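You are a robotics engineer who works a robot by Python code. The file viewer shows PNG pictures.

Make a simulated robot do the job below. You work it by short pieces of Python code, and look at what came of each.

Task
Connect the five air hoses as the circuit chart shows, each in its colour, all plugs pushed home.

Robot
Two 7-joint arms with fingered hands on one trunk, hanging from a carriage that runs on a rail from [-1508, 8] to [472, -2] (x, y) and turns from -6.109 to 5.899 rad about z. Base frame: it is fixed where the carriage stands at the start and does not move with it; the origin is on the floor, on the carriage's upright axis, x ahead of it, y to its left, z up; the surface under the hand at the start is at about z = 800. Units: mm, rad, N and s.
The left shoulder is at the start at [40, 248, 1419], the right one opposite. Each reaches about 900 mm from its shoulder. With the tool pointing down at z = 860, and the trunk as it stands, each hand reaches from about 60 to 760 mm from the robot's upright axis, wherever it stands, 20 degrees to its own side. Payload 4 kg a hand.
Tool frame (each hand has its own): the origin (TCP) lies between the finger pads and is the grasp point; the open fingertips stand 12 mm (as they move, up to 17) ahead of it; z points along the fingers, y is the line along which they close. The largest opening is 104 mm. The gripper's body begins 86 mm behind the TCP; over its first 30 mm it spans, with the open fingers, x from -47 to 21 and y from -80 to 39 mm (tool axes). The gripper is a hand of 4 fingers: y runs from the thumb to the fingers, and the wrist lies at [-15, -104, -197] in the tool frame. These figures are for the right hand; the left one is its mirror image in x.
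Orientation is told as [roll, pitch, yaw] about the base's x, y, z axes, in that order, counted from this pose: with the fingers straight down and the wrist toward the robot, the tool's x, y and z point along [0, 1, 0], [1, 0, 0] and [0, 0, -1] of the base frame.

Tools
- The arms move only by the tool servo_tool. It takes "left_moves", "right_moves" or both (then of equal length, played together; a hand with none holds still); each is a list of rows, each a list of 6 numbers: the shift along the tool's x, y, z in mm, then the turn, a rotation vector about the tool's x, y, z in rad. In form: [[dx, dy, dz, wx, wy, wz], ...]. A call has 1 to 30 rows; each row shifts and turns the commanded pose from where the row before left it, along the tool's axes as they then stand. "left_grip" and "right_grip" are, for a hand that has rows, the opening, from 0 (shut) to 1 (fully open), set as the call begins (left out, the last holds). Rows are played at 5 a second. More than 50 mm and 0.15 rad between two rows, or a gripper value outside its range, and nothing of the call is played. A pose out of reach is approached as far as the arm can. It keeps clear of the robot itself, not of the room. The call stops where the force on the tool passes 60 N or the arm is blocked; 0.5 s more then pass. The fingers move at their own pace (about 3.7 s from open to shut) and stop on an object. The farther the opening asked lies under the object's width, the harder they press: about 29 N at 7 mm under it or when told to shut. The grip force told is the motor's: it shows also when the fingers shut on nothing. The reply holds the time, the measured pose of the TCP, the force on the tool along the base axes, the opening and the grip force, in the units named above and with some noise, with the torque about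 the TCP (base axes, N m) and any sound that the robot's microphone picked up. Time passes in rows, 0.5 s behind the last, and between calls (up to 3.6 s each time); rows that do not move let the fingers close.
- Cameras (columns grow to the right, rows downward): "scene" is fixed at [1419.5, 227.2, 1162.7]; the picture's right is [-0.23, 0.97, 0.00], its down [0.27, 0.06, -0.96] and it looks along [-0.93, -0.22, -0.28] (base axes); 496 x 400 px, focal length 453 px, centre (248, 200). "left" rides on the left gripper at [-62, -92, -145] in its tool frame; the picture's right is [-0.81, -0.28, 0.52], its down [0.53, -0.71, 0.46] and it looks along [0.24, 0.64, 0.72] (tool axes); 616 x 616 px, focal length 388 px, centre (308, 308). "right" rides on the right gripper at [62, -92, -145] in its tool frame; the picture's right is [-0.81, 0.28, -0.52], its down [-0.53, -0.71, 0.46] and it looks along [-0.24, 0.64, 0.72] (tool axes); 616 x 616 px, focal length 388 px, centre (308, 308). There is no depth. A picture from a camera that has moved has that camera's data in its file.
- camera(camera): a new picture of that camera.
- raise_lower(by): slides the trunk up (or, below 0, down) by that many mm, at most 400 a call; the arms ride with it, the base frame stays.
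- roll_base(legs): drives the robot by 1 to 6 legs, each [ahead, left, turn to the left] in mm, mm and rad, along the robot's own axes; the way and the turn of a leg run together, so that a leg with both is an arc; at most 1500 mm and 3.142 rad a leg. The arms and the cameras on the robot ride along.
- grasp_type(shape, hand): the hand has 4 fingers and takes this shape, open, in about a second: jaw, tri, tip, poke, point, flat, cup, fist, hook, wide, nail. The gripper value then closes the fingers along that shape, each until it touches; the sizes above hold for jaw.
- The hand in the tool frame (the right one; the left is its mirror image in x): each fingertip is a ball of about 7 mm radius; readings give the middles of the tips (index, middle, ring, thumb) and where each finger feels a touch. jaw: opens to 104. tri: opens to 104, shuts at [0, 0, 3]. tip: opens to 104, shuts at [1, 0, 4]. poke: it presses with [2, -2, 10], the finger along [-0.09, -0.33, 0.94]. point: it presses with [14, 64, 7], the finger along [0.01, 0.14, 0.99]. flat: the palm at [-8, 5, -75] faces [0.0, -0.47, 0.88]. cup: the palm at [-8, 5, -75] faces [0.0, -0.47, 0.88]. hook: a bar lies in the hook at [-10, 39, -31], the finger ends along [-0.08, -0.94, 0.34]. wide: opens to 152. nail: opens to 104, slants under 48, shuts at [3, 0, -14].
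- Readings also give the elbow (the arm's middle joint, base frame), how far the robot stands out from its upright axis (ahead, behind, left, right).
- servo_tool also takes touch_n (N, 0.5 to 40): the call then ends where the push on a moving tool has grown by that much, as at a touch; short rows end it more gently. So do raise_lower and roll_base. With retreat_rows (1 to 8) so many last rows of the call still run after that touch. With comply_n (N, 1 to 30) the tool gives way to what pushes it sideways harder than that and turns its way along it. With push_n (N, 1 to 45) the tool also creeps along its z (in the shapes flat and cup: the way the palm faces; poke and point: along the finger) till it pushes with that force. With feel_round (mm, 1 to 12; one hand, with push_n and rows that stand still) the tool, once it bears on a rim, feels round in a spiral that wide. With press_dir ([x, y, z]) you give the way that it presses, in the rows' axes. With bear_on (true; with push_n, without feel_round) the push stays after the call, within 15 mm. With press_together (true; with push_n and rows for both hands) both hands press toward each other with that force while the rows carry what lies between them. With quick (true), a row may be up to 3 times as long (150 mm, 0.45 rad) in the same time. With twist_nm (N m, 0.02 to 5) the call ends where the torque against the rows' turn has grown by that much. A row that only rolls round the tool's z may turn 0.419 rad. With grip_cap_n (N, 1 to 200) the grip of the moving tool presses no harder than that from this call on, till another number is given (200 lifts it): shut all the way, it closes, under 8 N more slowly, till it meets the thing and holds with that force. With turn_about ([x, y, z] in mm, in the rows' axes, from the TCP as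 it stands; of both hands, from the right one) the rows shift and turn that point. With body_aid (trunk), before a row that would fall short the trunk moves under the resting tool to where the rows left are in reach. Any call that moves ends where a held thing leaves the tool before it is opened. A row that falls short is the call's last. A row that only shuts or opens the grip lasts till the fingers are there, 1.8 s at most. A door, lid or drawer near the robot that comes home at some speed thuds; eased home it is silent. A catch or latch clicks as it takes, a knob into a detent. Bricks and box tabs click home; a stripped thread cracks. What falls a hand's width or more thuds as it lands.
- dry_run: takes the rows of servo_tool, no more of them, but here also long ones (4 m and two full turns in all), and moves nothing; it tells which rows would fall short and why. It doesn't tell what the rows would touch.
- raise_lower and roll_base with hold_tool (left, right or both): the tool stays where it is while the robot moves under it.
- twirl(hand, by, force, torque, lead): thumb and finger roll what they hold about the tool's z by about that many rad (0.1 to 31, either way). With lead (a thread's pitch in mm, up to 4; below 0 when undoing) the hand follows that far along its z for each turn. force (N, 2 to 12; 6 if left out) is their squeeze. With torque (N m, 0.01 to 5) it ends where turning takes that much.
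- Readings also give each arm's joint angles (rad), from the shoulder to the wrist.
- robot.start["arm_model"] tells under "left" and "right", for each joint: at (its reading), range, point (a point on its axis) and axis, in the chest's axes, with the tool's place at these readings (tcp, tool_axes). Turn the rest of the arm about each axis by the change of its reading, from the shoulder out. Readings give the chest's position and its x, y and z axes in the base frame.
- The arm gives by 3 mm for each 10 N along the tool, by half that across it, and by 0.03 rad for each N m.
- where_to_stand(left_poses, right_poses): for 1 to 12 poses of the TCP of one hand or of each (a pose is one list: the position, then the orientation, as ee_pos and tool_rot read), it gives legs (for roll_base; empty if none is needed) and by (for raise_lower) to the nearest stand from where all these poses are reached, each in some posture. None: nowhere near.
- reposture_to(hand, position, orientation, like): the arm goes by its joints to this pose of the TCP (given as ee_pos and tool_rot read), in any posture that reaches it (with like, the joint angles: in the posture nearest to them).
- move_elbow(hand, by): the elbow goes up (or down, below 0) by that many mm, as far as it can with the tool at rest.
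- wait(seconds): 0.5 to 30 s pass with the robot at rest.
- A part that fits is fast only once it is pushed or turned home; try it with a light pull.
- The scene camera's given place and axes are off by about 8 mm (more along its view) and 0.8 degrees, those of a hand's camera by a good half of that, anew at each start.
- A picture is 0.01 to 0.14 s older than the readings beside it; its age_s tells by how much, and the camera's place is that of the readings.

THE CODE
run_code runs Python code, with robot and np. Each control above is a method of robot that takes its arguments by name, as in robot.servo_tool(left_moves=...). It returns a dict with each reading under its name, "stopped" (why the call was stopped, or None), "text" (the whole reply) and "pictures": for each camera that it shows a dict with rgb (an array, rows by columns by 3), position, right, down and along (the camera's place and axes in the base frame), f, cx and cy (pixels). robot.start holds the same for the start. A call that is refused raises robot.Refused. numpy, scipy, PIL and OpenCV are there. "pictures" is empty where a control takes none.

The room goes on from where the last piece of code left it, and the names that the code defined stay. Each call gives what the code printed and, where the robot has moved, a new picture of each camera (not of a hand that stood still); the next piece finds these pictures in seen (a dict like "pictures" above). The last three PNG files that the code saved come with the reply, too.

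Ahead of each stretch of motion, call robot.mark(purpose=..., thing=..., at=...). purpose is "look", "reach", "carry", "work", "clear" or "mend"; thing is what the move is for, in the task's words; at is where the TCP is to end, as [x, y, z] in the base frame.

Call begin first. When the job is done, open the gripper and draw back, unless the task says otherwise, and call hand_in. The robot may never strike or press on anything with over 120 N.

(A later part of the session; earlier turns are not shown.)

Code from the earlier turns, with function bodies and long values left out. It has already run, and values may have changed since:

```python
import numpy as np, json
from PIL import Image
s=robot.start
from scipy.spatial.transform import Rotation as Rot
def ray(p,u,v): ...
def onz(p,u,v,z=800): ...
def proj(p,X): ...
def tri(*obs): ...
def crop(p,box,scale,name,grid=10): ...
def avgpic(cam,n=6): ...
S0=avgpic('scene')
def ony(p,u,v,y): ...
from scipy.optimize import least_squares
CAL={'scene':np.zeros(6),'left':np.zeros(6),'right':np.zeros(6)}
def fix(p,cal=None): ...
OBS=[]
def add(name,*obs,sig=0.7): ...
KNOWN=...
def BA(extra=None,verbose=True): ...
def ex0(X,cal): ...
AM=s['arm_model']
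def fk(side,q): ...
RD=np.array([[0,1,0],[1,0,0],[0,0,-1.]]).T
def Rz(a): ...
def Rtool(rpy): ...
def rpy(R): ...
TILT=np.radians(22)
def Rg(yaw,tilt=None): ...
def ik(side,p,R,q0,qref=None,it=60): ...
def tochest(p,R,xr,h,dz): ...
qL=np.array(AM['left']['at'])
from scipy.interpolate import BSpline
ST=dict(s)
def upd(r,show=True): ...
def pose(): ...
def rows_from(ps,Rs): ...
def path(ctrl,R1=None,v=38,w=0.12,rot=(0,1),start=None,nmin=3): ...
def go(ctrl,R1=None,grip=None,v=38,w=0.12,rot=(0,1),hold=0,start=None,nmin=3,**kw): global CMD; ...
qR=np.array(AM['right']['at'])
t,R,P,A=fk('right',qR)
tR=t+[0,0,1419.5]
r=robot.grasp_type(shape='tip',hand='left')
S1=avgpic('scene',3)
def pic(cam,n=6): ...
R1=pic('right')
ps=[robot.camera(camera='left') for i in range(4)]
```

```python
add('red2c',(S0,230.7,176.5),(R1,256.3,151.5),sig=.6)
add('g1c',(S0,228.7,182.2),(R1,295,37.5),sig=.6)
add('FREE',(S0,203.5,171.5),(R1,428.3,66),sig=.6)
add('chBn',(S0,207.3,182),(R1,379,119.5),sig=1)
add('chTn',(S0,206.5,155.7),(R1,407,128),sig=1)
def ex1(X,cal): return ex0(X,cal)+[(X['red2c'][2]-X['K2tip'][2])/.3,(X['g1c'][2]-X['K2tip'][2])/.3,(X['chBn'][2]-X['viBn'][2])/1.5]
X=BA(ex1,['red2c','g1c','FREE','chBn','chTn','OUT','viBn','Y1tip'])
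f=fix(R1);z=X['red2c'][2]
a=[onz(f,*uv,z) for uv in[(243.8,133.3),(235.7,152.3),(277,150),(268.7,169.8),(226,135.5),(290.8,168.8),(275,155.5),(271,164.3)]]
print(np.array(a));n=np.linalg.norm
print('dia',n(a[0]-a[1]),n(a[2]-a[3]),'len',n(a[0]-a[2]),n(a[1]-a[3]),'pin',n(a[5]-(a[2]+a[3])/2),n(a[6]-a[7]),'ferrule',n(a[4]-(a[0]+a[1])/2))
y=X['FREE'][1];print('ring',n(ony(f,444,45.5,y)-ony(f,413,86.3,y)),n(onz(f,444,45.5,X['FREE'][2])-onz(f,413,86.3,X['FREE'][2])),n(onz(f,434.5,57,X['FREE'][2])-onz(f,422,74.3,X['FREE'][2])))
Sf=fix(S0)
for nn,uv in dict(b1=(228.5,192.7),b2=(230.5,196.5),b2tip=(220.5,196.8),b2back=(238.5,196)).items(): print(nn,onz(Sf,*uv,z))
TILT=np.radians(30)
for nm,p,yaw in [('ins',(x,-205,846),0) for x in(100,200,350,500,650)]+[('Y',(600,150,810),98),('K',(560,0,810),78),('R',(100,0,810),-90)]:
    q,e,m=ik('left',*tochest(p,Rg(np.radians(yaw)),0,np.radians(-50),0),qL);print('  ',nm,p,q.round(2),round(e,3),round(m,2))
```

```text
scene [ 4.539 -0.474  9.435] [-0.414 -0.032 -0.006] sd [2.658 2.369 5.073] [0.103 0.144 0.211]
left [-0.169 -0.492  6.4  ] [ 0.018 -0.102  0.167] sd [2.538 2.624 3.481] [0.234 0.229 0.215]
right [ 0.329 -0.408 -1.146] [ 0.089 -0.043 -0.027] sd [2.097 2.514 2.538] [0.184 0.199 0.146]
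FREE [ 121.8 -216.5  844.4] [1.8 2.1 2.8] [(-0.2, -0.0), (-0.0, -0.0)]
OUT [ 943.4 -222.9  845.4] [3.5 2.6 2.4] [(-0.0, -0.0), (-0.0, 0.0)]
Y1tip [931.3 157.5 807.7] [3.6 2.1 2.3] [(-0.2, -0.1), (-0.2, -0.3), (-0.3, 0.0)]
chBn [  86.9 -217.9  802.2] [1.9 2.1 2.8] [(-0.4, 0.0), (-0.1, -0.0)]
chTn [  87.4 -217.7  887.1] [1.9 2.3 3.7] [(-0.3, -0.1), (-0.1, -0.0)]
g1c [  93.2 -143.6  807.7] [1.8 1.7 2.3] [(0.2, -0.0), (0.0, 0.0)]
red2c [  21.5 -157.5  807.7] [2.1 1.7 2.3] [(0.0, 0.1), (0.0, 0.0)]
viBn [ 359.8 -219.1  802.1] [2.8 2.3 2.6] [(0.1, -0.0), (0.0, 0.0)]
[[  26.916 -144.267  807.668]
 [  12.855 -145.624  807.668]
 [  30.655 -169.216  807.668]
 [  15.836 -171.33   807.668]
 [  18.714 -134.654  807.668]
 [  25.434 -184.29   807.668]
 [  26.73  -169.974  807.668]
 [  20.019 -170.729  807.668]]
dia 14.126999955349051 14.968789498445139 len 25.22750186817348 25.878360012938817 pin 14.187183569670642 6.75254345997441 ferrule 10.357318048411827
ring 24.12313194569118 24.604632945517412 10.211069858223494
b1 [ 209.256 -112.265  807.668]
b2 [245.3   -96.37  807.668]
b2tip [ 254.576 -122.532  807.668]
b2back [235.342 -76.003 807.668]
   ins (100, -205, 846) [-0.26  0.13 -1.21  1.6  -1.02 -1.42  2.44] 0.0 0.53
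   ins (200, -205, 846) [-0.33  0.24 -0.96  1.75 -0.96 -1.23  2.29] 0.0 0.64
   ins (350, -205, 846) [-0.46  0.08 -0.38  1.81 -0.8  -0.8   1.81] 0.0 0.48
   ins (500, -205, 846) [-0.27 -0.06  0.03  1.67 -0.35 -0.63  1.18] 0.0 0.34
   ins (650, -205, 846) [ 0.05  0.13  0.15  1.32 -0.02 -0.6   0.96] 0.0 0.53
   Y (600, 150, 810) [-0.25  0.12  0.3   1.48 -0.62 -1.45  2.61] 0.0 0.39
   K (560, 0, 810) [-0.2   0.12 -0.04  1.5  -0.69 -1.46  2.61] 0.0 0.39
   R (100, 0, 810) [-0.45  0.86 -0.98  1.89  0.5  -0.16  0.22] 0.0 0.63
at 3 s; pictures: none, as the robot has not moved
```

```python
H=np.radians(-50)
hov=np.array([235,-85,950.]);rel=Rz(-H)@(hov-[90,0,0])
robot.mark(purpose='reach',thing='blue hose plug',at=[245,-96,815])
r=go([rel],Rg(np.radians(22)-H),grip=0.27)
La=pic('left');Image.fromarray(La['rgb']).save('a.png')
r=upd(robot.roll_base(legs=[[84.2,39.3,float(H)]]));print(r['text'])
Lb=pic('left')
```

```text
t 6.8 stop None pos [158.6, 56.6, 950.9] rot [-0.523, -0.001, 1.255] F [0.0, -0.2, 0.0] T [0.01, 0.0, 0.01] open 26.8 grip 0.1
    {"left joints allow a turn about the tool's z of": [6.283, -1.047]}
    off [0.3 0.2 0.9] [ 0.07  0.01 -0.09] rows 14 elbow [-157.2, 292.8, 1162.9] q [-0.712, 0.218, -1.025, 2.07, -1.299, -1.592, 2.447]
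t 9.5 stop None pos [233.2, -88.1, 950.8] rot [-0.52, -0.001, 0.363] F [-0.6, -0.3, 0.5] T [0.01, -0.01, 0.0] open 26.8 grip 0.1
t: 9.5
left_ee_pos: [233.2, -88.1, 950.8]
left_tool_rot: [-0.52, -0.001, 0.363]
left_contact_force: [-0.6, -0.3, 0.5]
left_wrist_torque: [0.01, -0.01, 0.0]
left_opening: 26.8
left_grasp_force: 0.1
left_shape: tip
left_fingertips: [[-0.7, 20.5, 3.6], [9.1, -3.9, -46.5], [24.9, -6.9, -55.3], [0.5, -21.5, 3.0]]
left_joint angles: [-0.712, 0.216, -1.025, 2.07, -1.297, -1.592, 2.443]
left_elbow: [217.5, 307.5, 1166.6]
right_ee_pos: [-108.5, -128.8, 962.1]
right_tool_rot: [-0.117, 1.137, -1.026]
right_contact_force: [0.1, -0.1, 0.7]
right_wrist_torque: [0.01, -0.04, -0.01]
right_opening: 103.3
right_grasp_force: 0.2
right_shape: jaw
right_fingertips: [[6.6, 57.8, 2.5], [-11.1, 58.9, 4.2], [-27.9, 58.8, -0.2], [-0.3, -58.7, 2.3]]
right_joint angles: [-1.049, 0.335, -0.108, 2.449, 0.202, -1.85, 0.377]
right_elbow: [-318.4, -59.2, 1240.2]
trunk travel left (down, up): [-542.0, 221.0]
robot x, y, heading: [86.8, -1.4, -0.893]
stands out: [264.0, 288.0, 367.0, 417.0]
chest position: [88.8, -1.2, 1420.8]
chest axes: [[0.6294, -0.7771, 0.0001], [0.7771, 0.6294, 0.0], [-0.0001, 0.0001, 1.0]]
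at 10 s; pictures: scene, right, left, a.png
```

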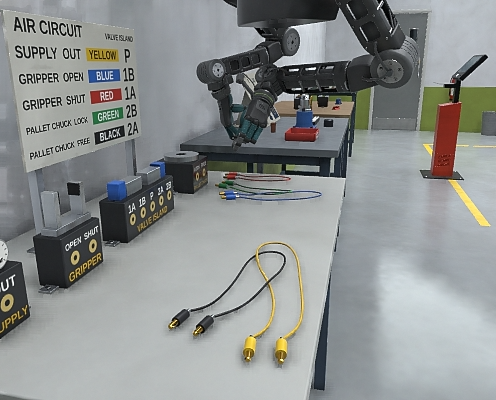

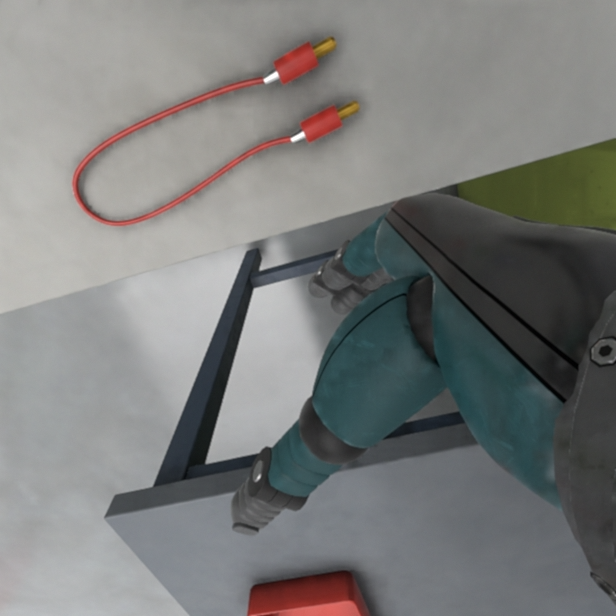

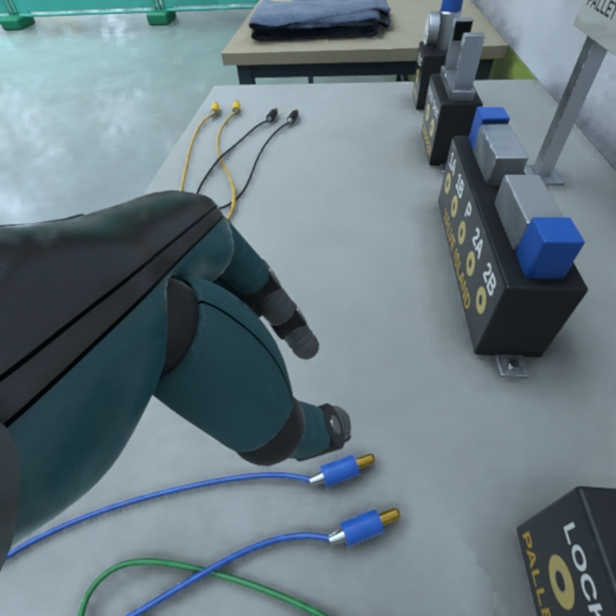

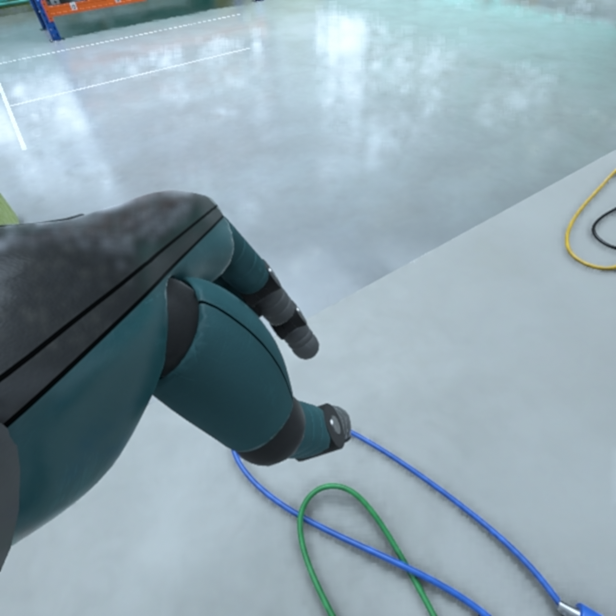

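```python
from scipy.ndimage import map_coordinates,gaussian_filter
from PIL import ImageDraw
FY=np.radians(-0.45)   # yaw of the port faces
def samp(img,uv): return map_coordinates(img,[uv[...,1],uv[...,0]],order=1,mode='nearest')
def projN(f,Xs):
    d=np.asarray(Xs,float)-f['position'];z=d@f['along']
    return np.stack([f['cx']+f['f']*(d@f['right'])/z,f['cy']+f['f']*(d@f['down'])/z],-1)
def ring(p,C=None,uv=None,y=-221,skip=None):
    f=fix(p);rgb=p['rgb'].astype(float);I=rgb[...,0]*.6+rgb[...,1]*.6-rgb[...,2]*.2
    if uv is not None: C=ony(f,*uv,y)
    C=np.array(C,float);ex=np.array([np.cos(FY),np.sin(FY),0]);ez=np.array([0,0,1.])
    an=np.linspace(0,2*np.pi,72,endpoint=False);D=np.cos(an)[:,None]*ex+np.sin(an)[:,None]*ez;rad=12
    for it,wd in enumerate((4,3,2.5)):
        rr=np.linspace(rad-wd,rad+wd,41);uvs=projN(f,C+D[:,None,:]*rr[None,:,None]);V=samp(I,uvs)
        g=-np.gradient(gaussian_filter(V,(0,2),mode='nearest'),axis=1);g=np.clip(g-0.4*g.max(1,keepdims=True),0,None)
        re=(g*rr).sum(1)/(g.sum(1)+1e-9);con=V[:,:8].mean(1)-V[:,-8:].mean(1)
        ok=(con>0.6*np.percentile(con,75))&(uvs.min((1,2))>1)&(uvs[...,0].max(1)<rgb.shape[1]-2)&(uvs[...,1].max(1)<rgb.shape[0]-2)
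        if skip is not None: ok&=~skip(uvs[:,20])
        pe=np.c_[np.cos(an)*re,np.sin(an)*re][ok]
        so=least_squares(lambda x:np.linalg.norm(pe-x[:2],axis=1)-x[2],[0,0,rad],loss='cauchy',f_scale=.25)
        C=C+so.x[0]*ex+so.x[1]*ez;rad=so.x[2]
    return projN(f,C),C,round(rad,2),int(ok.sum()),round(float(np.median(np.abs(so.fun))),2)
def axis_of(yaw,pitch): return np.array([np.sin(yaw)*np.cos(pitch),-np.cos(yaw)*np.cos(pitch),np.sin(pitch)])
BR,BL,PR,PL=7.0,26.0,3.4,14.0
def circ(c,a,r,n=48):
    e1=np.cross(a,[0.01,0.02,1]);e1/=np.linalg.norm(e1);e2=np.cross(a,e1);t=np.linspace(0,2*np.pi,n,endpoint=False)
    return c+r*(np.cos(t)[:,None]*e1+np.sin(t)[:,None]*e2)
from scipy.spatial import ConvexHull
def hull(P): return P[ConvexHull(P).vertices]
def plugpolys(f,c,a):
    B=hull(projN(f,np.r_[circ(c-a*BL/2,a,BR),circ(c+a*BL/2,a,BR)]))
    Pn=hull(projN(f,np.r_[circ(c+a*BL/2,a,PR),circ(c+a*(BL/2+PL-1),a,PR),circ(c+a*(BL/2+PL),a,PR-.9)]))
    Fe=hull(projN(f,np.r_[circ(c-a*BL/2,a,4.2),circ(c-a*(BL/2+10),a,2.6)]))
    return B,Pn,Fe
def sdist(poly,G):
    e=np.roll(poly,-1,0)-poly;nn=np.c_[e[:,1],-e[:,0]];nn/=np.linalg.norm(nn,axis=1)[:,None]
    return (G@nn.T-(poly*nn).sum(1)).max(1)
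def overlay(p,polys,name,scale=7,margin=25,box=None):
    A=np.vstack(polys)
    if box is None: box=tuple(int(x) for x in np.r_[A.min(0)-margin,A.max(0)+margin])
    crop(p,box,scale,name);im=Image.open(name);d=ImageDraw.Draw(im)
    for P in polys:
        Q=(P-box[:2]+.5)*scale;d.line([tuple(q) for q in np.r_[Q,Q[:1]]],fill=(0,255,255),width=1)
    im.save(name)
def fitplug(p,model,x0,prior=None,excl=None,iters=3,band=(7,4,3)):
    f=fix(p);rgb=p['rgb'].astype(float);x=np.array(x0,float)
    for it in range(iters):
        c,a=model(x);B,Pn,Fe=plugpolys(f,c,a);A=np.r_[B,Pn];lo=np.clip(A.min(0)-12,0,None).astype(int);hi=np.minimum(A.max(0)+12,[rgb.shape[1]-1,rgb.shape[0]-1]).astype(int)
        G=np.stack(np.meshgrid(np.arange(lo[0],hi[0]),np.arange(lo[1],hi[1])),-1).reshape(-1,2)
        if excl is not None: G=G[~excl(G)]
        col=rgb[G[:,1],G[:,0]];dB,dP,dF=sdist(B,G),sdist(Pn,G),sdist(Fe,G);dm=np.minimum(dB,dP)
        bg=np.median(col[(dm>4)&(dm<11)],0);bgu=bg/np.linalg.norm(bg)
        def alpha(sel):
            fg=np.median(col[sel],0);ch=fg-bgu*(fg@bgu)
            if np.linalg.norm(ch)<14:
                v=(np.linalg.norm(bg)*.72-col@bgu)/(np.linalg.norm(bg)*.72-fg@bgu);return np.clip(v,0,1)
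            v=col@ch/(ch@ch);return np.clip(v/0.8,0,1)
        aB=alpha((dB<-3)&(dP>1)&(dF>1));aP=alpha((dP<-1.5)&(dB>1))
        mB=(np.abs(dB)<band[it])&(dP>2)&(dF>2);mP=(np.abs(dP)<band[it])&(dB>3)
        def res(x):
            B,Pn,_=plugpolys(f,*model(x))
            r=np.r_[1/(1+np.exp(sdist(B,G[mB])/.6))-aB[mB],1/(1+np.exp(sdist(Pn,G[mP])/.6))-aP[mP]]
            return np.r_[r,prior(x)] if prior else r
        so=least_squares(res,x,diff_step=None,x_scale='jac',loss='soft_l1',f_scale=.3);x=so.x
    return x,float(np.sqrt(np.mean(so.fun**2)))
ZP=807.7
def lying(p,uvc,uvtip,name='a.png',excl=None,free=False):
    f=fix(p);c=onz(f,*uvc,ZP);t=onz(f,*uvtip,ZP)-c;yaw=np.arctan2(t[0],-t[1])
    if free: model=lambda x:(np.array([x[0],x[1],x[3]]),axis_of(x[2],0));x0=[c[0],c[1],yaw,ZP]
    else: model=lambda x:(np.array([x[0],x[1],ZP]),axis_of(x[2],0));x0=[c[0],c[1],yaw]
    x,e=fitplug(p,model,x0,excl=excl)
    if name: overlay(p,plugpolys(f,*model(x)),name)
    print('plug',model(x)[0].round(1),'yaw',round(np.degrees(x[2]),1),'rms',round(e,3));return model(x)[0],x[2]
b2=lying(Lb,(340,471),(374,459),'a.png');b1=lying(Lb,(362,527),(399,514),'b.png')
lying(Lb,(340,471),(374,459),None,free=True);lying(Lb,(362,527),(399,514),None,free=True)
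for nm,uv in dict(A1=(447,184),B1=(454,207),P=(462,233),A2=(471,264),B2=(481,300),LOCK=(561,581)).items(): print(nm,ring(Lb,uv=uv))
for nm,uv in dict(OUT=(6.8,302.3),OPEN=(74.7,257),SHUT=(92.3,245.3),A1=(132.2,219),B1=(142.5,212),P=(151.8,205.7),A2=(160.6,199.8),B2=(168.5,194.6),LOCK=(197,176)).items(): print(nm,uv,ring(S0,uv=uv))
crop(Lb,(400,60,540,330),4,'c.png')
```

```text
plug [ 247.7 -104.7  807.7] yaw 23.5 rms 0.139
plug [ 211.2 -120.9  807.7] yaw 23.2 rms 0.14
plug [ 243.4 -104.1  819.7] yaw 23.5 rms 0.104
plug [ 208.6 -119.8  818.4] yaw 23.3 rms 0.104
A1 (array([447.151, 183.123]), array([ 572.438, -221.002,  850.192]), np.float64(12.61), 47, 0.33)
B1 (array([453.84 , 206.059]), array([ 524.481, -221.012,  850.843]), np.float64(12.08), 46, 0.23)
P (array([461.478, 232.243]), array([ 477.291, -221.017,  851.495]), np.float64(12.04), 52, 0.25)
A2 (array([470.19 , 263.049]), array([ 430.569, -221.02 ,  851.613]), np.float64(12.21), 61, 0.25)
B2 (array([480.467, 299.659]), array([ 383.802, -221.009,  851.622]), np.float64(12.25), 70, 0.27)
LOCK (array([560.428, 580.938]), array([ 183.986, -221.001,  852.675]), np.float64(11.98), 64, 0.13)
OUT (6.8, 302.3) (array([  6.676, 302.335]), array([ 945.539, -221.002,  846.8  ]), np.float64(11.94), 54, 0.11)
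OPEN (74.7, 257) (array([ 74.738, 257.192]), array([ 786.556, -221.   ,  845.485]), np.float64(11.97), 72, 0.19)
SHUT (92.3, 245.3) (array([ 92.424, 245.388]), array([ 731.981, -220.997,  845.168]), np.float64(12.2), 72, 0.21)
A1 (132.2, 219) (array([132.343, 218.943]), array([ 577.683, -220.995,  843.847]), np.float64(12.22), 65, 0.23)
B1 (142.5, 212) (array([142.743, 212.002]), array([ 528.16 , -220.991,  843.54 ]), np.float64(12.23), 63, 0.19)
P (151.8, 205.7) (array([152.22, 205.7 ]), array([ 478.729, -220.983,  843.182]), np.float64(12.15), 62, 0.14)
A2 (160.6, 199.8) (array([160.761, 200.035]), array([ 430.12 , -220.993,  842.784]), np.float64(12.23), 61, 0.25)
B2 (168.5, 194.6) (array([168.79 , 194.813]), array([ 380.534, -220.987,  842.124]), np.float64(11.99), 58, 0.13)
LOCK (197, 176) (array([197.004, 176.037]), array([ 167.242, -221.   ,  840.534]), np.float64(12.29), 70, 0.14)
at 10 s; pictures: a.png, b.png, c.png
```

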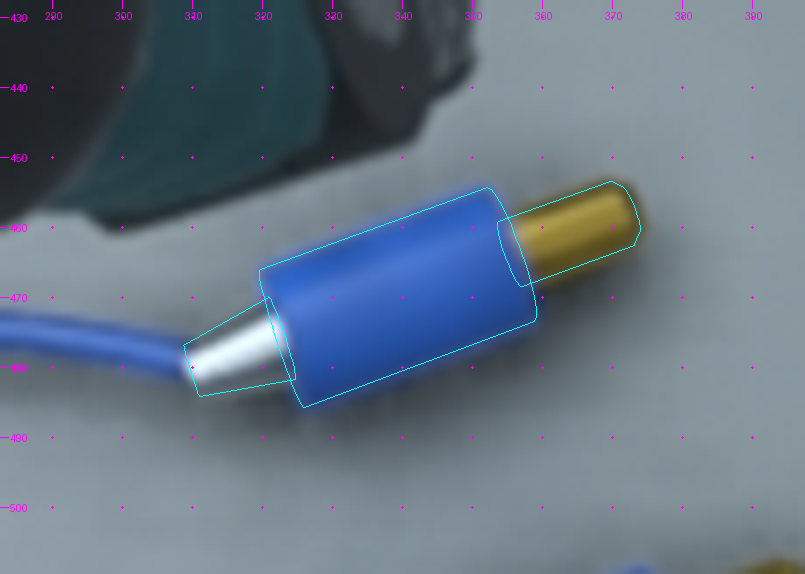

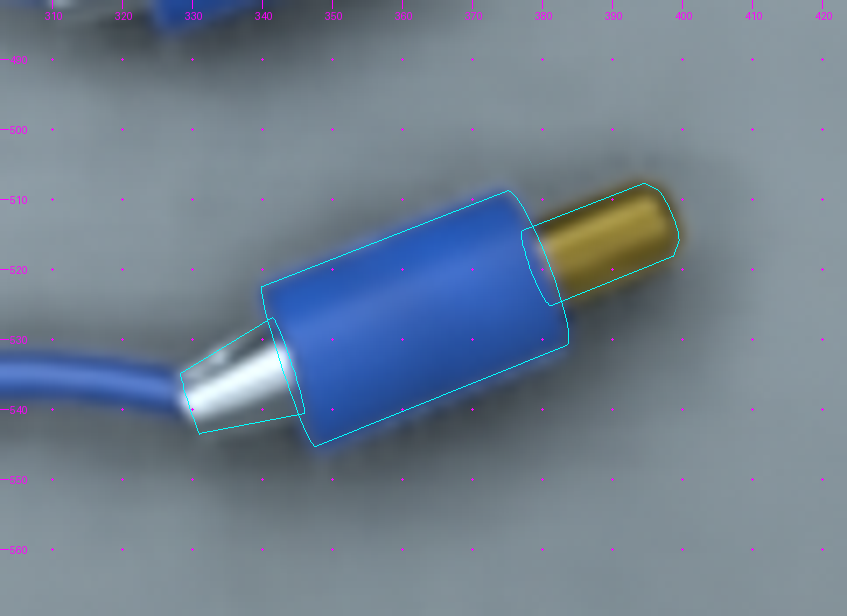

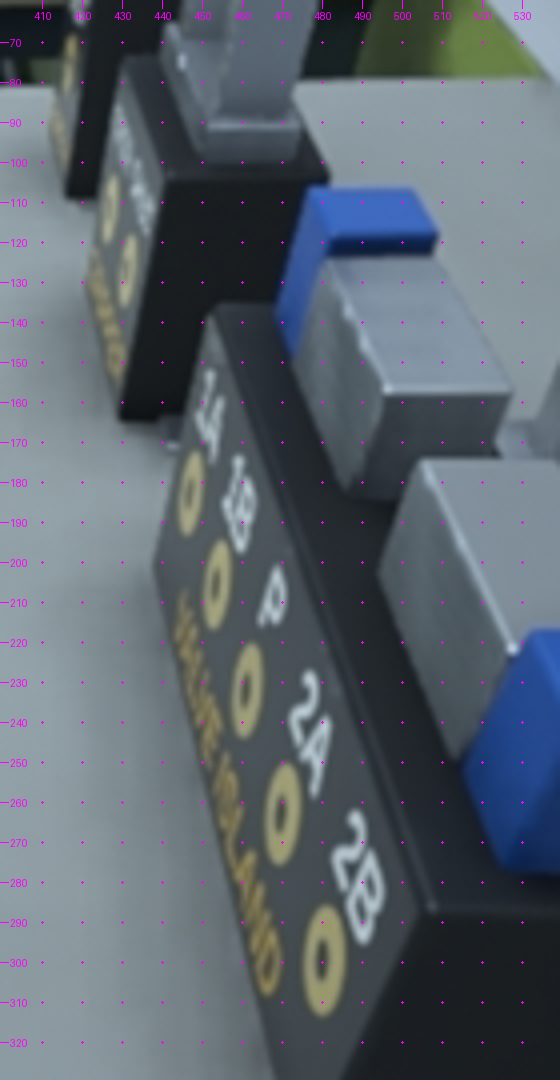

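```python
R2=pic('right');S2=pic('scene')
for p_,a,b in[(R1,(256.3,151.5),(290,168)),(R2,(296,62),(334,42)),(R1,(237,202),(270,217)),(R2,(321,124),(358,106))]: lying(p_,a,b,None)
f=fix(Lb);p,R=Lb['tool'];tips=[p+R@t for t in Lb['tips']]
def ballpoly(f,c,r=7): 
    a=c-f['position'];return projN(f,circ(c,a/np.linalg.norm(a),r))
f0=fix(Lb,{'left':np.zeros(6)})
print(projN(f,tips),projN(f0,tips))
overlay(Lb,[ballpoly(f,tips[0]),ballpoly(f,tips[3])],'a.png',8)
overlay(S2,[ballpoly(fix(S2),tips[0]),ballpoly(fix(S2),tips[3])],'b.png',16)
crop(Lb,(195,75,315,135),10,'c.png')
```

```text
plug [  21.5 -157.9  807.7] yaw 8.4 rms 0.114
plug [  23.  -160.2  807.7] yaw 8.6 rms 0.14
plug [ -17.5 -163.8  807.7] yaw 8.3 rms 0.116
plug [ -15.8 -166.2  807.7] yaw 8.4 rms 0.132
[[298.235 354.559]
 [218.828 370.592]
 [168.415 391.478]
 [321.082 435.153]] [[297.403 351.892]
 [221.406 366.167]
 [173.28  385.863]
 [319.151 429.053]]
at 10 s; pictures: a.png, b.png, c.png
```

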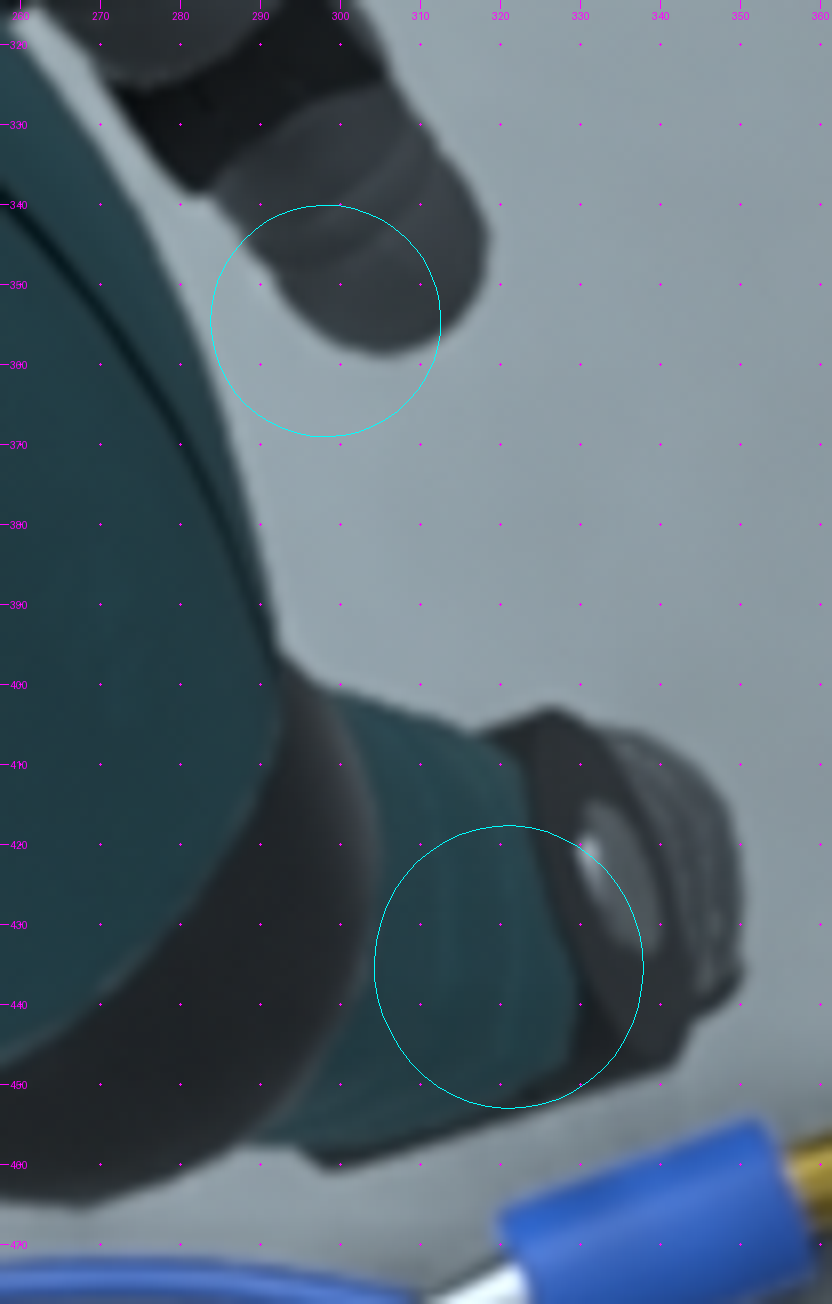

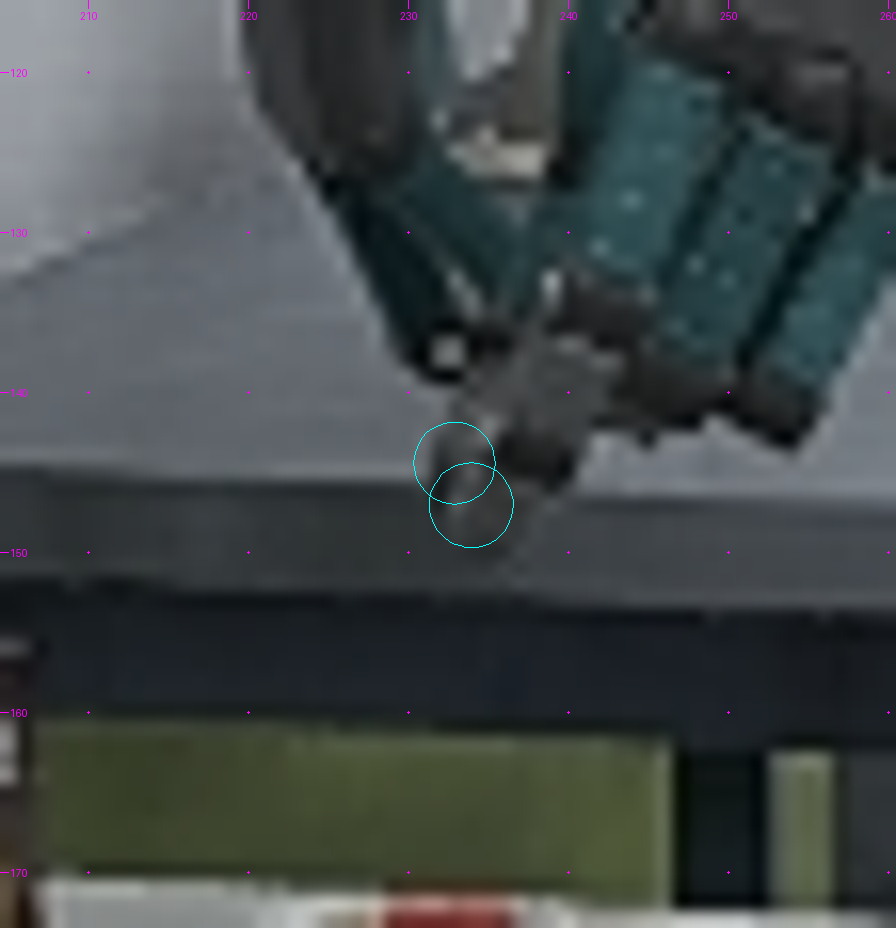

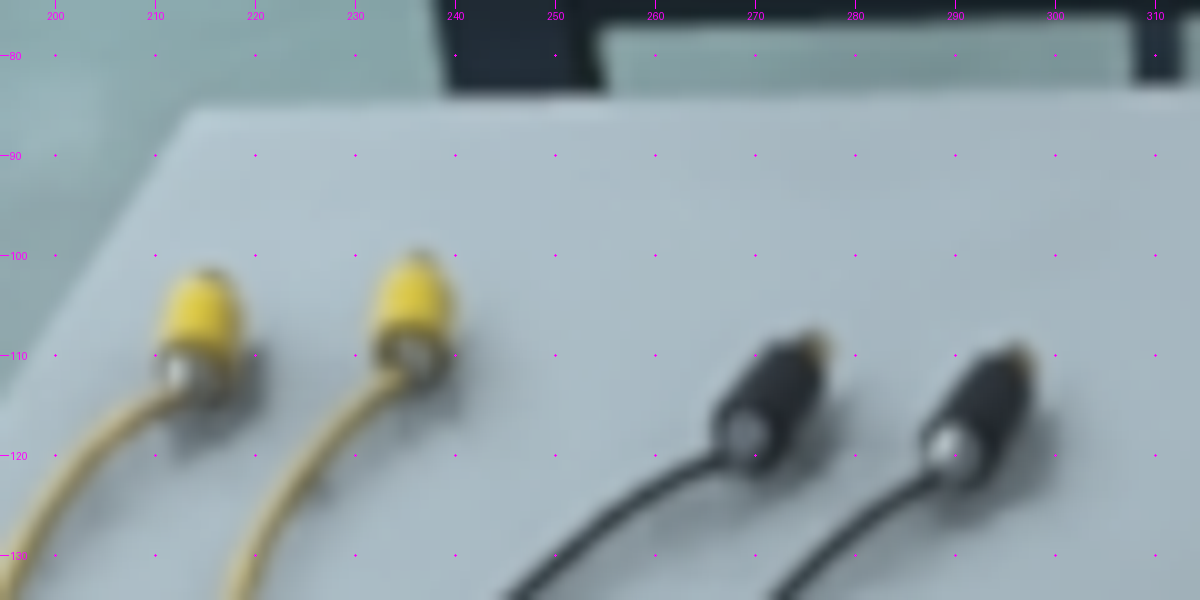

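```python
PORTS=['OUT','OPEN','SHUT','A1','B1','P','A2','B2','LOCK','FREE']
for nm,uv in dict(A1=(447,184),B1=(454,207),P=(462,233),A2=(471,264),B2=(481,300),LOCK=(561,581)).items(): add(nm,(Lb,*ring(Lb,uv=uv)[0]),sig=.3)
for nm,uv in dict(OPEN=(74.7,257),SHUT=(92.3,245.3),A1=(132.2,219),B1=(142.5,212),P=(151.8,205.7),A2=(160.6,199.8),B2=(168.5,194.6),LOCK=(197,176)).items(): add(nm,(S0,*ring(S0,uv=uv)[0]),sig=.3)
add('OPEN',(Lb,426.5,111.7),sig=.5);add('SHUT',(Lb,431.2,127),sig=.5);add('OUT',(Lb,416.5,75.3),sig=.7)
add('Y1c',(Lb,214.6,108),sig=1);add('Y2c',(Lb,235.9,106.3),sig=1);add('K1c',(Lb,271.5,115),sig=1);add('K2c',(Lb,292.4,116.5),sig=1)
add('viTn',(Lb,507,286.5),sig=1.5);add('viTp',(Lb,452,136),sig=1.5);add('grTn',(Lb,440.5,104),sig=1.5);add('grBn',(Lb,429,165),sig=1.5)
add('b2c',(Lb,*projN(fix(Lb),b2[0])),sig=.4);add('b2c',(S0,230.5,196.6),sig=.4)
add('b1c',(Lb,*projN(fix(Lb),b1[0])),sig=.4);add('b1c',(S0,228.5,192.9),sig=.6)
add('red2c',(R2,*projN(fix(R2),[23,-160.2,807.7])),sig=.4)
add('red1c',(R2,*projN(fix(R2),[-15.8,-166.2,807.7])),(R1,*projN(fix(R1),[-17.5,-163.8,807.7])),sig=.4)
KNOWN.append((Lb,tips[0],304.5,344.5,2.5));KNOWN.append((S2,tips[0],234.8,147.5,1))
from scipy.sparse import lil_matrix
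def BA(extra=None,verbose=()):
    cnt={}
    for o in OBS: cnt[o[0]]=cnt.get(o[0],0)+1
    names=sorted(n for n in cnt if cnt[n]>=2);ob=[o for o in OBS if cnt[o[0]]>=2]
    X0=[tri(*[(fix(p),u,v) for n2,p,u,v,_ in ob if n2==n])[0] for n in names]
    cams=['scene','left','right'];pics=list({id(p):p for p in [o[1] for o in ob]+[k[0] for k in KNOWN]}.values());pi={id(p):i for i,p in enumerate(pics)}
    Rp=Rot.from_matrix([np.array([p['right'],p['down'],p['along']]).T for p in pics]).as_matrix();Op=np.array([p['position'] for p in pics]);ci=np.array([cams.index(p['cam']) for p in pics])
    K=np.array([[p['f'],p['cx']-.5,p['cy']-.5] for p in pics])
    ip=np.array([pi[id(o[1])] for o in ob]+[pi[id(k[0])] for k in KNOWN]);ix=np.array([names.index(o[0]) for o in ob]);XK=np.array([k[1] for k in KNOWN])
    UV=np.array([o[2:4] for o in ob]+[k[2:4] for k in KNOWN],float);SG=np.array([o[4] for o in ob]+[k[4] for k in KNOWN],float)
    sp=np.array([[.01]*3+[1e-5]*3 if p['cam']=='scene' else [.3]*3+[.0008]*3 for p in pics]);sc=np.array([[6,6,10,.01,.01,.01]])*np.array([[1],[.55],[.55]]);n0=18+6*len(pics)
    def f(x):
        cal=x[:18].reshape(3,6)*sc;pp=x[18:n0].reshape(-1,6)*sp+cal[ci];Xs=x[n0:].reshape(-1,3)
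        O=Op+np.einsum('nij,nj->ni',Rp,pp[:,:3]);R=Rp@Rot.from_rotvec(pp[:,3:]).as_matrix()
        d=np.einsum('nji,nj->ni',R[ip],np.r_[Xs[ix],XK]-O[ip]);uv=K[ip,1:]+K[ip,:1]*d[:,:2]/d[:,2:]
        return np.r_[((uv-UV)/SG[:,None]).ravel(),x[:n0],extra(dict(zip(names,Xs)),None) if extra else []]
    x0=np.concatenate([(np.array([CAL[c] for c in cams])/sc).ravel(),np.zeros(n0-18)]+X0)
    sol=least_squares(f,x0,loss='soft_l1',f_scale=2.5)
    sd=np.sqrt(np.diag(np.linalg.pinv(sol.jac.T@sol.jac)));X=dict(zip(names,sol.x[n0:].reshape(-1,3)))
    E=sol.fun[:2*len(UV)].reshape(-1,2)*SG[:,None]
    for i,c in enumerate(cams):
        CAL[c]=sol.x[6*i:6*i+6]*sc[i];q=sd[6*i:6*i+6]*sc[i];print(c,CAL[c][:3].round(1),np.degrees(CAL[c][3:]).round(2),'sd',q[:3].round(1),np.degrees(q[3:]).round(2))
    print('cost',round(sol.cost,1),'known',E[len(ob):].round(1).tolist(),'maxpic',np.abs(sol.x[18:n0]).max().round(1))
    for n in verbose:
        j=names.index(n);print(n,X[n].round(1),sd[n0+3*j:n0+3+3*j].round(1),E[:len(ob)][ix==j].round(1).tolist())
    return X
def ex2(X,cal):
    zs=[X[k][2] for k in('Y1tip','Y2tip','K1tip','K2tip','red1c','red2c','g1c','b1c','b2c')];zm=np.mean(zs)
    zp=np.array([X[k][2] for k in PORTS]);vi=np.array([X[k] for k in('A1','B1','P','A2','B2')])
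    return np.r_[(zs-zm)/.3,[(X[k][2]+7.2-zm)/1.5 for k in('supBn','grBn','viBn','chBn')],(zp-zp.mean())/.3,(np.diff(vi,2,axis=0)/.1).ravel()]
X=BA(ex2,PORTS+['b1c','b2c','red2c','Y1c','K2c'])
```

```text
scene [10.2 -0.5 12.4] [-0.37 -0.43 -0.05] sd [2.1 1.7 3.3] [0.06 0.11 0.16]
left [-4.5  3.5  4.8] [0.13 0.14 0.41] sd [1.1 1.2 2.1] [0.12 0.16 0.13]
right [ 4.   4.1 -1.3] [ 0.3  -0.38 -0.1 ] sd [1.1 1.4 1.8] [0.15 0.17 0.13]
cost 20.0 known [[0.5, -0.2], [0.9, -0.0], [1.4, 2.0], [0.2, -0.2]] maxpic 0.5
OUT [ 940.6 -223.4  844.3] [2.3 1.5 1.5] [[-0.1, -0.1], [-0.1, 0.1], [0.1, 0.5]]
OPEN [ 783.3 -222.4  844.3] [2.2 1.2 1.5] [[0.0, 0.1], [0.1, 0.0]]
SHUT [ 729.1 -222.5  844.3] [2.1 1.2 1.5] [[-0.0, 0.0], [-0.0, 0.1]]
A1 [ 576.4 -222.1  844.2] [1.7 0.9 1.4] [[0.1, -0.0], [0.1, -0.1]]
B1 [ 528.5 -222.   844.2] [1.6 0.9 1.4] [[-0.0, -0.1], [-0.0, -0.0]]
P [ 480.6 -221.8  844.3] [1.5 0.9 1.4] [[-0.1, 0.1], [-0.1, 0.0]]
A2 [ 432.8 -221.6  844.3] [1.5 0.9 1.4] [[-0.1, 0.1], [-0.0, -0.0]]
B2 [ 384.9 -221.4  844.3] [1.5 0.9 1.4] [[0.1, -0.0], [-0.1, -0.1]]
LOCK [ 180.1 -220.4  844.3] [1.6 1.1 1.5] [[-0.0, 0.0], [-0.1, 0.0]]
FREE [ 121.  -220.7  844.3] [0.9 1.  1.5] [[-0.1, 0.1], [-0.0, -0.0]]
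b1c [ 206.7 -117.1  807.6] [1.6 1.  1.5] [[-0.0, 0.0], [-0.3, -0.2]]
b2c [ 243.3 -101.1  807.6] [1.5 1.  1.5] [[-0.1, 0.0], [-0.4, -0.1]]
red2c [  19.9 -161.1  807.6] [0.7 0.7 1.5] [[0.5, 0.2], [0.2, 0.3], [-0.1, -0.0]]
Y1c [905.5 155.2 809.3] [2.3 1.6 1.6] [[-0.0, 0.2], [0.5, -0.1], [-0.2, -0.2], [-0.1, -0.1]]
K2c [863.7   0.2 807.6] [2.2 1.4 1.7] [[-0.1, -0.0], [-0.0, -0.2], [-0.1, 0.1], [-0.2, 0.2]]
at 10 s; pictures: none, as the robot has not moved
```

```python
FY=np.radians(-0.2)
PIN=np.array([0,-0.5,3.4]);BACK=2.5
def tcp_for(c,yaw,up=0):
    R=Rg(yaw);return c-axis_of(yaw,0)*BACK-R@PIN+[0,0,up],R
p,R=tcp_for(X['b2c'],b2[1],18)
robot.mark(purpose='reach',thing='blue hose plug',at=[float(x) for x in p-[0,0,18]])
r=go([p],R,v=30)
Lc=pic('left');f=fix(Lc)
c=X['b2c'];overlay(Lc,plugpolys(f,c,axis_of(b2[1],0))+plugpolys(f,X['b1c'],axis_of(b1[1],0)),'a.png',5)
```

```text
t 11.4 stop None pos [241.7, -95.6, 829.2] rot [-0.524, 0.001, 0.412] F [0.7, 0.1, -0.2] T [0.0, 0.01, -0.05] open 26.8 grip 0.0
    {"left joints allow a turn about the tool's z of": [6.283, -0.873]}
    off [-0.3  1.4  0.7] [-0.04  0.04  0.13] rows 7 elbow [216.8, 265.5, 1141.9] q [-0.592, 0.129, -0.915, 1.667, -1.216, -1.435, 2.695]
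at 11 s; pictures: scene, left, a.png
```

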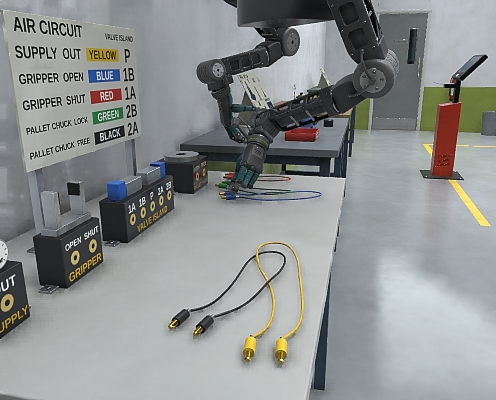

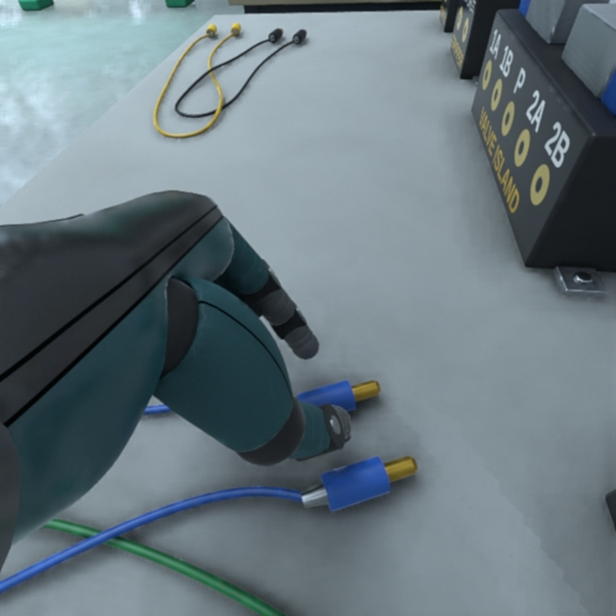

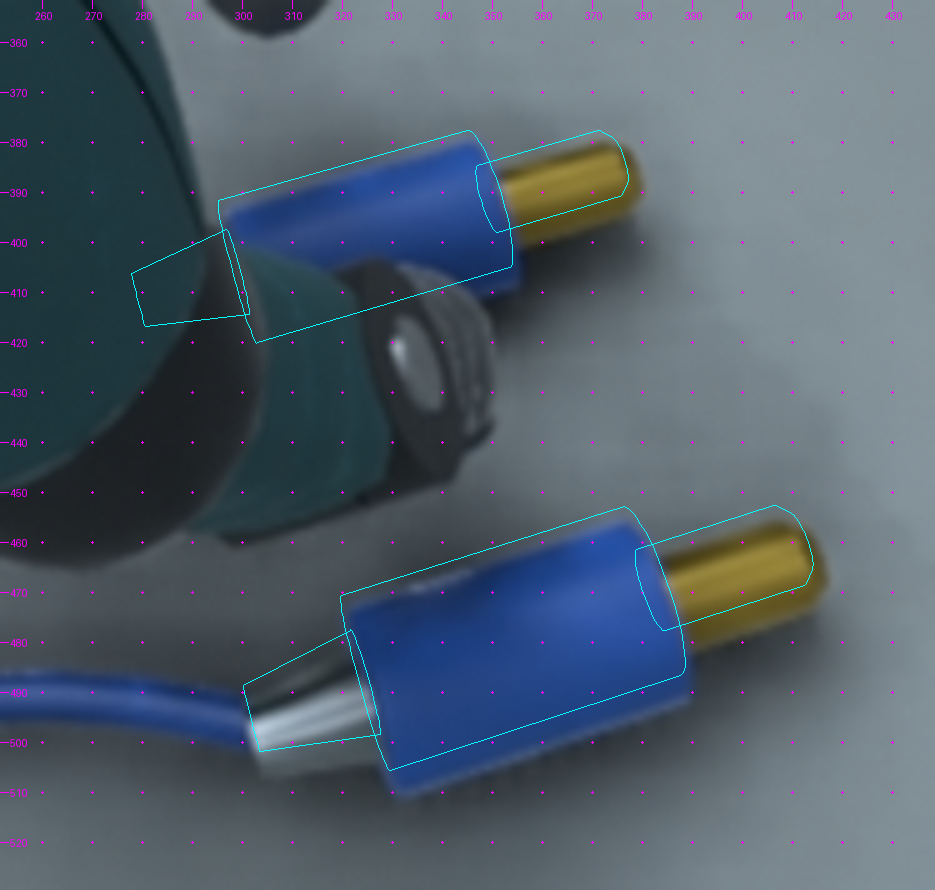

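```python
from scipy.ndimage import binary_dilation,label,binary_fill_holes,binary_opening
def handmask(p):
    m=p['rgb'].astype(float).max(2)<95;m=binary_opening(binary_fill_holes(m),iterations=2);l,_=label(m);return binary_dilation(binary_fill_holes(l==l[400,230]),iterations=3)
HM=handmask(La);exH=lambda G:HM[G[:,1],G[:,0]]
ZP=X['b2c'][2]
c1=lying(Lc,(356,483),(415,465),None,free=True);c2=lying(Lc,(326,401),(378,388),None,free=True,excl=exH)
add('b1c',(Lc,*projN(fix(Lc),c1[0])),sig=.4);add('b2c',(Lc,*projN(fix(Lc),c2[0])),sig=.5)
def addrings(p,names,sig=.3,**kw):
    for nm in names:
        o=ring(p,X[nm],**kw);o=ring(p,o[1],**kw);print(nm,o[0].round(1),(o[1]-X[nm]).round(1),o[2:])
        if o[3]>=25 and abs(o[2]-12.1)<.7: add(nm,(p,*o[0]),sig=sig)
        else: print('  skipped')
addrings(Lc,['A1','B1','P','A2','B2'])
X=BA(ex2,PORTS+['b1c','b2c','red2c'])
ZP=X['b2c'][2]
for BR,BL,PR,PL in[(7,26,3.4,14),(7.25,26,3.5,14),(7.5,26,3.5,14),(7.5,26,3.75,14),(7.5,26,3.75,14.5),(7.5,26,3.5,15),(7.5,26,4,15)]:
    print(BR,BL,PR,PL,end=' ');lying(Lc,(356,483),(415,465),None,free=True)
```

```text
plug [ 202.6 -117.1  814.9] yaw 23.5 rms 0.161
plug [ 237.6 -101.7  815.8] yaw 22.7 rms 0.174
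A1 [486.4  74.8] [-6.5  0.   2.1] (np.float64(12.17), 56, 0.13)
B1 [495.9  94.5] [-5.6  0.   1.9] (np.float64(12.22), 66, 0.16)
P [507.3 118.5] [-4.8  0.   1.7] (np.float64(12.19), 72, 0.15)
A2 [521.3 147.7] [-4.2  0.   1.6] (np.float64(12.18), 72, 0.11)
B2 [539.  184.5] [-3.6  0.   1.4] (np.float64(12.17), 72, 0.09)
scene [10.  -0.5 12.8] [-0.36 -0.44  0.01] sd [2.1 1.7 3. ] [0.06 0.11 0.16]
left [-4.6  2.4  4.7] [0.06 0.17 0.38] sd [1.  1.1 1.8] [0.09 0.14 0.12]
right [ 4.1  4.2 -1.7] [ 0.28 -0.34 -0.12] sd [1.1 1.4 1.8] [0.15 0.16 0.13]
cost 29.0 known [[0.6, -0.2], [0.9, 0.2], [1.3, 2.6], [0.3, -0.1]] maxpic 2.0
OUT [ 940.4 -223.8  844.7] [2.2 1.3 1.4] [[-0.0, -0.0], [-0.0, 0.0], [-0.0, 0.2]]
OPEN [ 782.8 -223.   844.7] [2.1 1.2 1.4] [[0.0, 0.0], [0.1, -0.1]]
SHUT [ 728.6 -223.   844.7] [2.1 1.1 1.4] [[0.0, -0.0], [0.0, -0.0]]
A1 [ 576.  -222.7  844.7] [1.7 0.9 1.4] [[0.2, -0.1], [0.1, -0.2], [-0.1, 0.1]]
B1 [ 528.2 -222.5  844.7] [1.6 0.8 1.4] [[0.1, -0.2], [-0.1, -0.1], [-0.1, 0.1]]
P [ 480.4 -222.3  844.7] [1.5 0.8 1.4] [[-0.0, 0.1], [-0.1, 0.0], [-0.0, -0.0]]
A2 [ 432.5 -222.1  844.7] [1.5 0.8 1.4] [[0.0, 0.1], [-0.1, -0.1], [-0.1, -0.0]]
B2 [ 384.7 -221.8  844.7] [1.4 0.8 1.4] [[0.2, 0.0], [-0.1, -0.1], [-0.1, -0.0]]
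LOCK [ 179.9 -220.8  844.7] [1.5 1.  1.4] [[-0.0, 0.0], [-0.1, 0.0]]
FREE [ 121.1 -220.8  844.7] [0.9 1.  1.4] [[-0.1, 0.1], [-0.0, -0.0]]
b1c [ 206.3 -117.2  807.6] [1.5 0.9 1.4] [[-0.3, 0.5], [-0.1, -0.2], [0.2, -0.3]]
b2c [ 243.1 -101.1  807.7] [1.5 0.9 1.4] [[-0.4, 0.0], [-0.2, -0.0], [0.3, 0.0]]
red2c [  19.9 -161.2  807.7] [0.7 0.7 1.4] [[0.5, 0.3], [0.2, 0.3], [-0.1, -0.0]]
7 26 3.4 14 plug [ 203.2 -117.1  815.5] yaw 23.5 rms 0.161
7.25 26 3.5 14 plug [ 204.5 -117.5  811.8] yaw 23.4 rms 0.115
7.5 26 3.5 14 plug [ 205.4 -117.7  809.1] yaw 23.4 rms 0.109
7.5 26 3.75 14 plug [ 205.5 -117.8  808.7] yaw 23.4 rms 0.095
7.5 26 3.75 14.5 plug [ 205.8 -117.7  807.7] yaw 23.4 rms 0.091
7.5 26 3.5 15 plug [ 205.9 -117.7  807.3] yaw 23.4 rms 0.115
7.5 26 4 15 plug [ 206.2 -117.7  806.1] yaw 23.5 rms 0.112
at 11 s; pictures: none, as the robot has not moved
```

```python
BR,BL,PR,PL=7.5,26,3.75,14.5
c,yw=lying(Lc,(326,401),(378,388),None,excl=exH);yw=np.radians(23.3)
p,R=tcp_for(c,yw,-0.7)
r=go([p],R,v=5,touch_n=3);print(r['left_fingertips'])
Ld=pic('left');crop(Ld,(260,320,420,470),6,'a.png')
```

```text
plug [ 242.8 -101.8  807.7] yaw 22.9 rms 0.145
t 13.2 stop stopped in row 6 (left hand): the force on the tool changed by as much as was asked; the commanded pose now lies on the row's line, as far along as the tool got pos [242.4, -98.2, 813.0] rot [-0.524, 0.003, 0.412] F [-0.4, 0.7, 0.8] T [-0.01, -0.02, -0.01] open 26.8 grip 0.0
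    {'left_touch': [None, None, None, [4.9, -24.3, 12.1]], "left joints allow a turn about the tool's z of": [6.283, -0.873], 'stopped in row 6 (left hand)': "the force on the tool changed by as much as was asked; the commanded pose now lies on the row's line, as far along as the tool got"}
    off [ 0.8 -0.4  3.1] [-0.09  0.15  0.31] rows 6 elbow [216.2, 252.9, 1135.1] q [-0.56, 0.119, -0.918, 1.604, -1.201, -1.422, 2.73]
[[-0.7, 20.5, 3.6], [9.1, -3.9, -46.5], [24.9, -6.9, -55.3], [-0.5, -22.0, 3.3]]
at 13 s; pictures: scene, left, a.png
```

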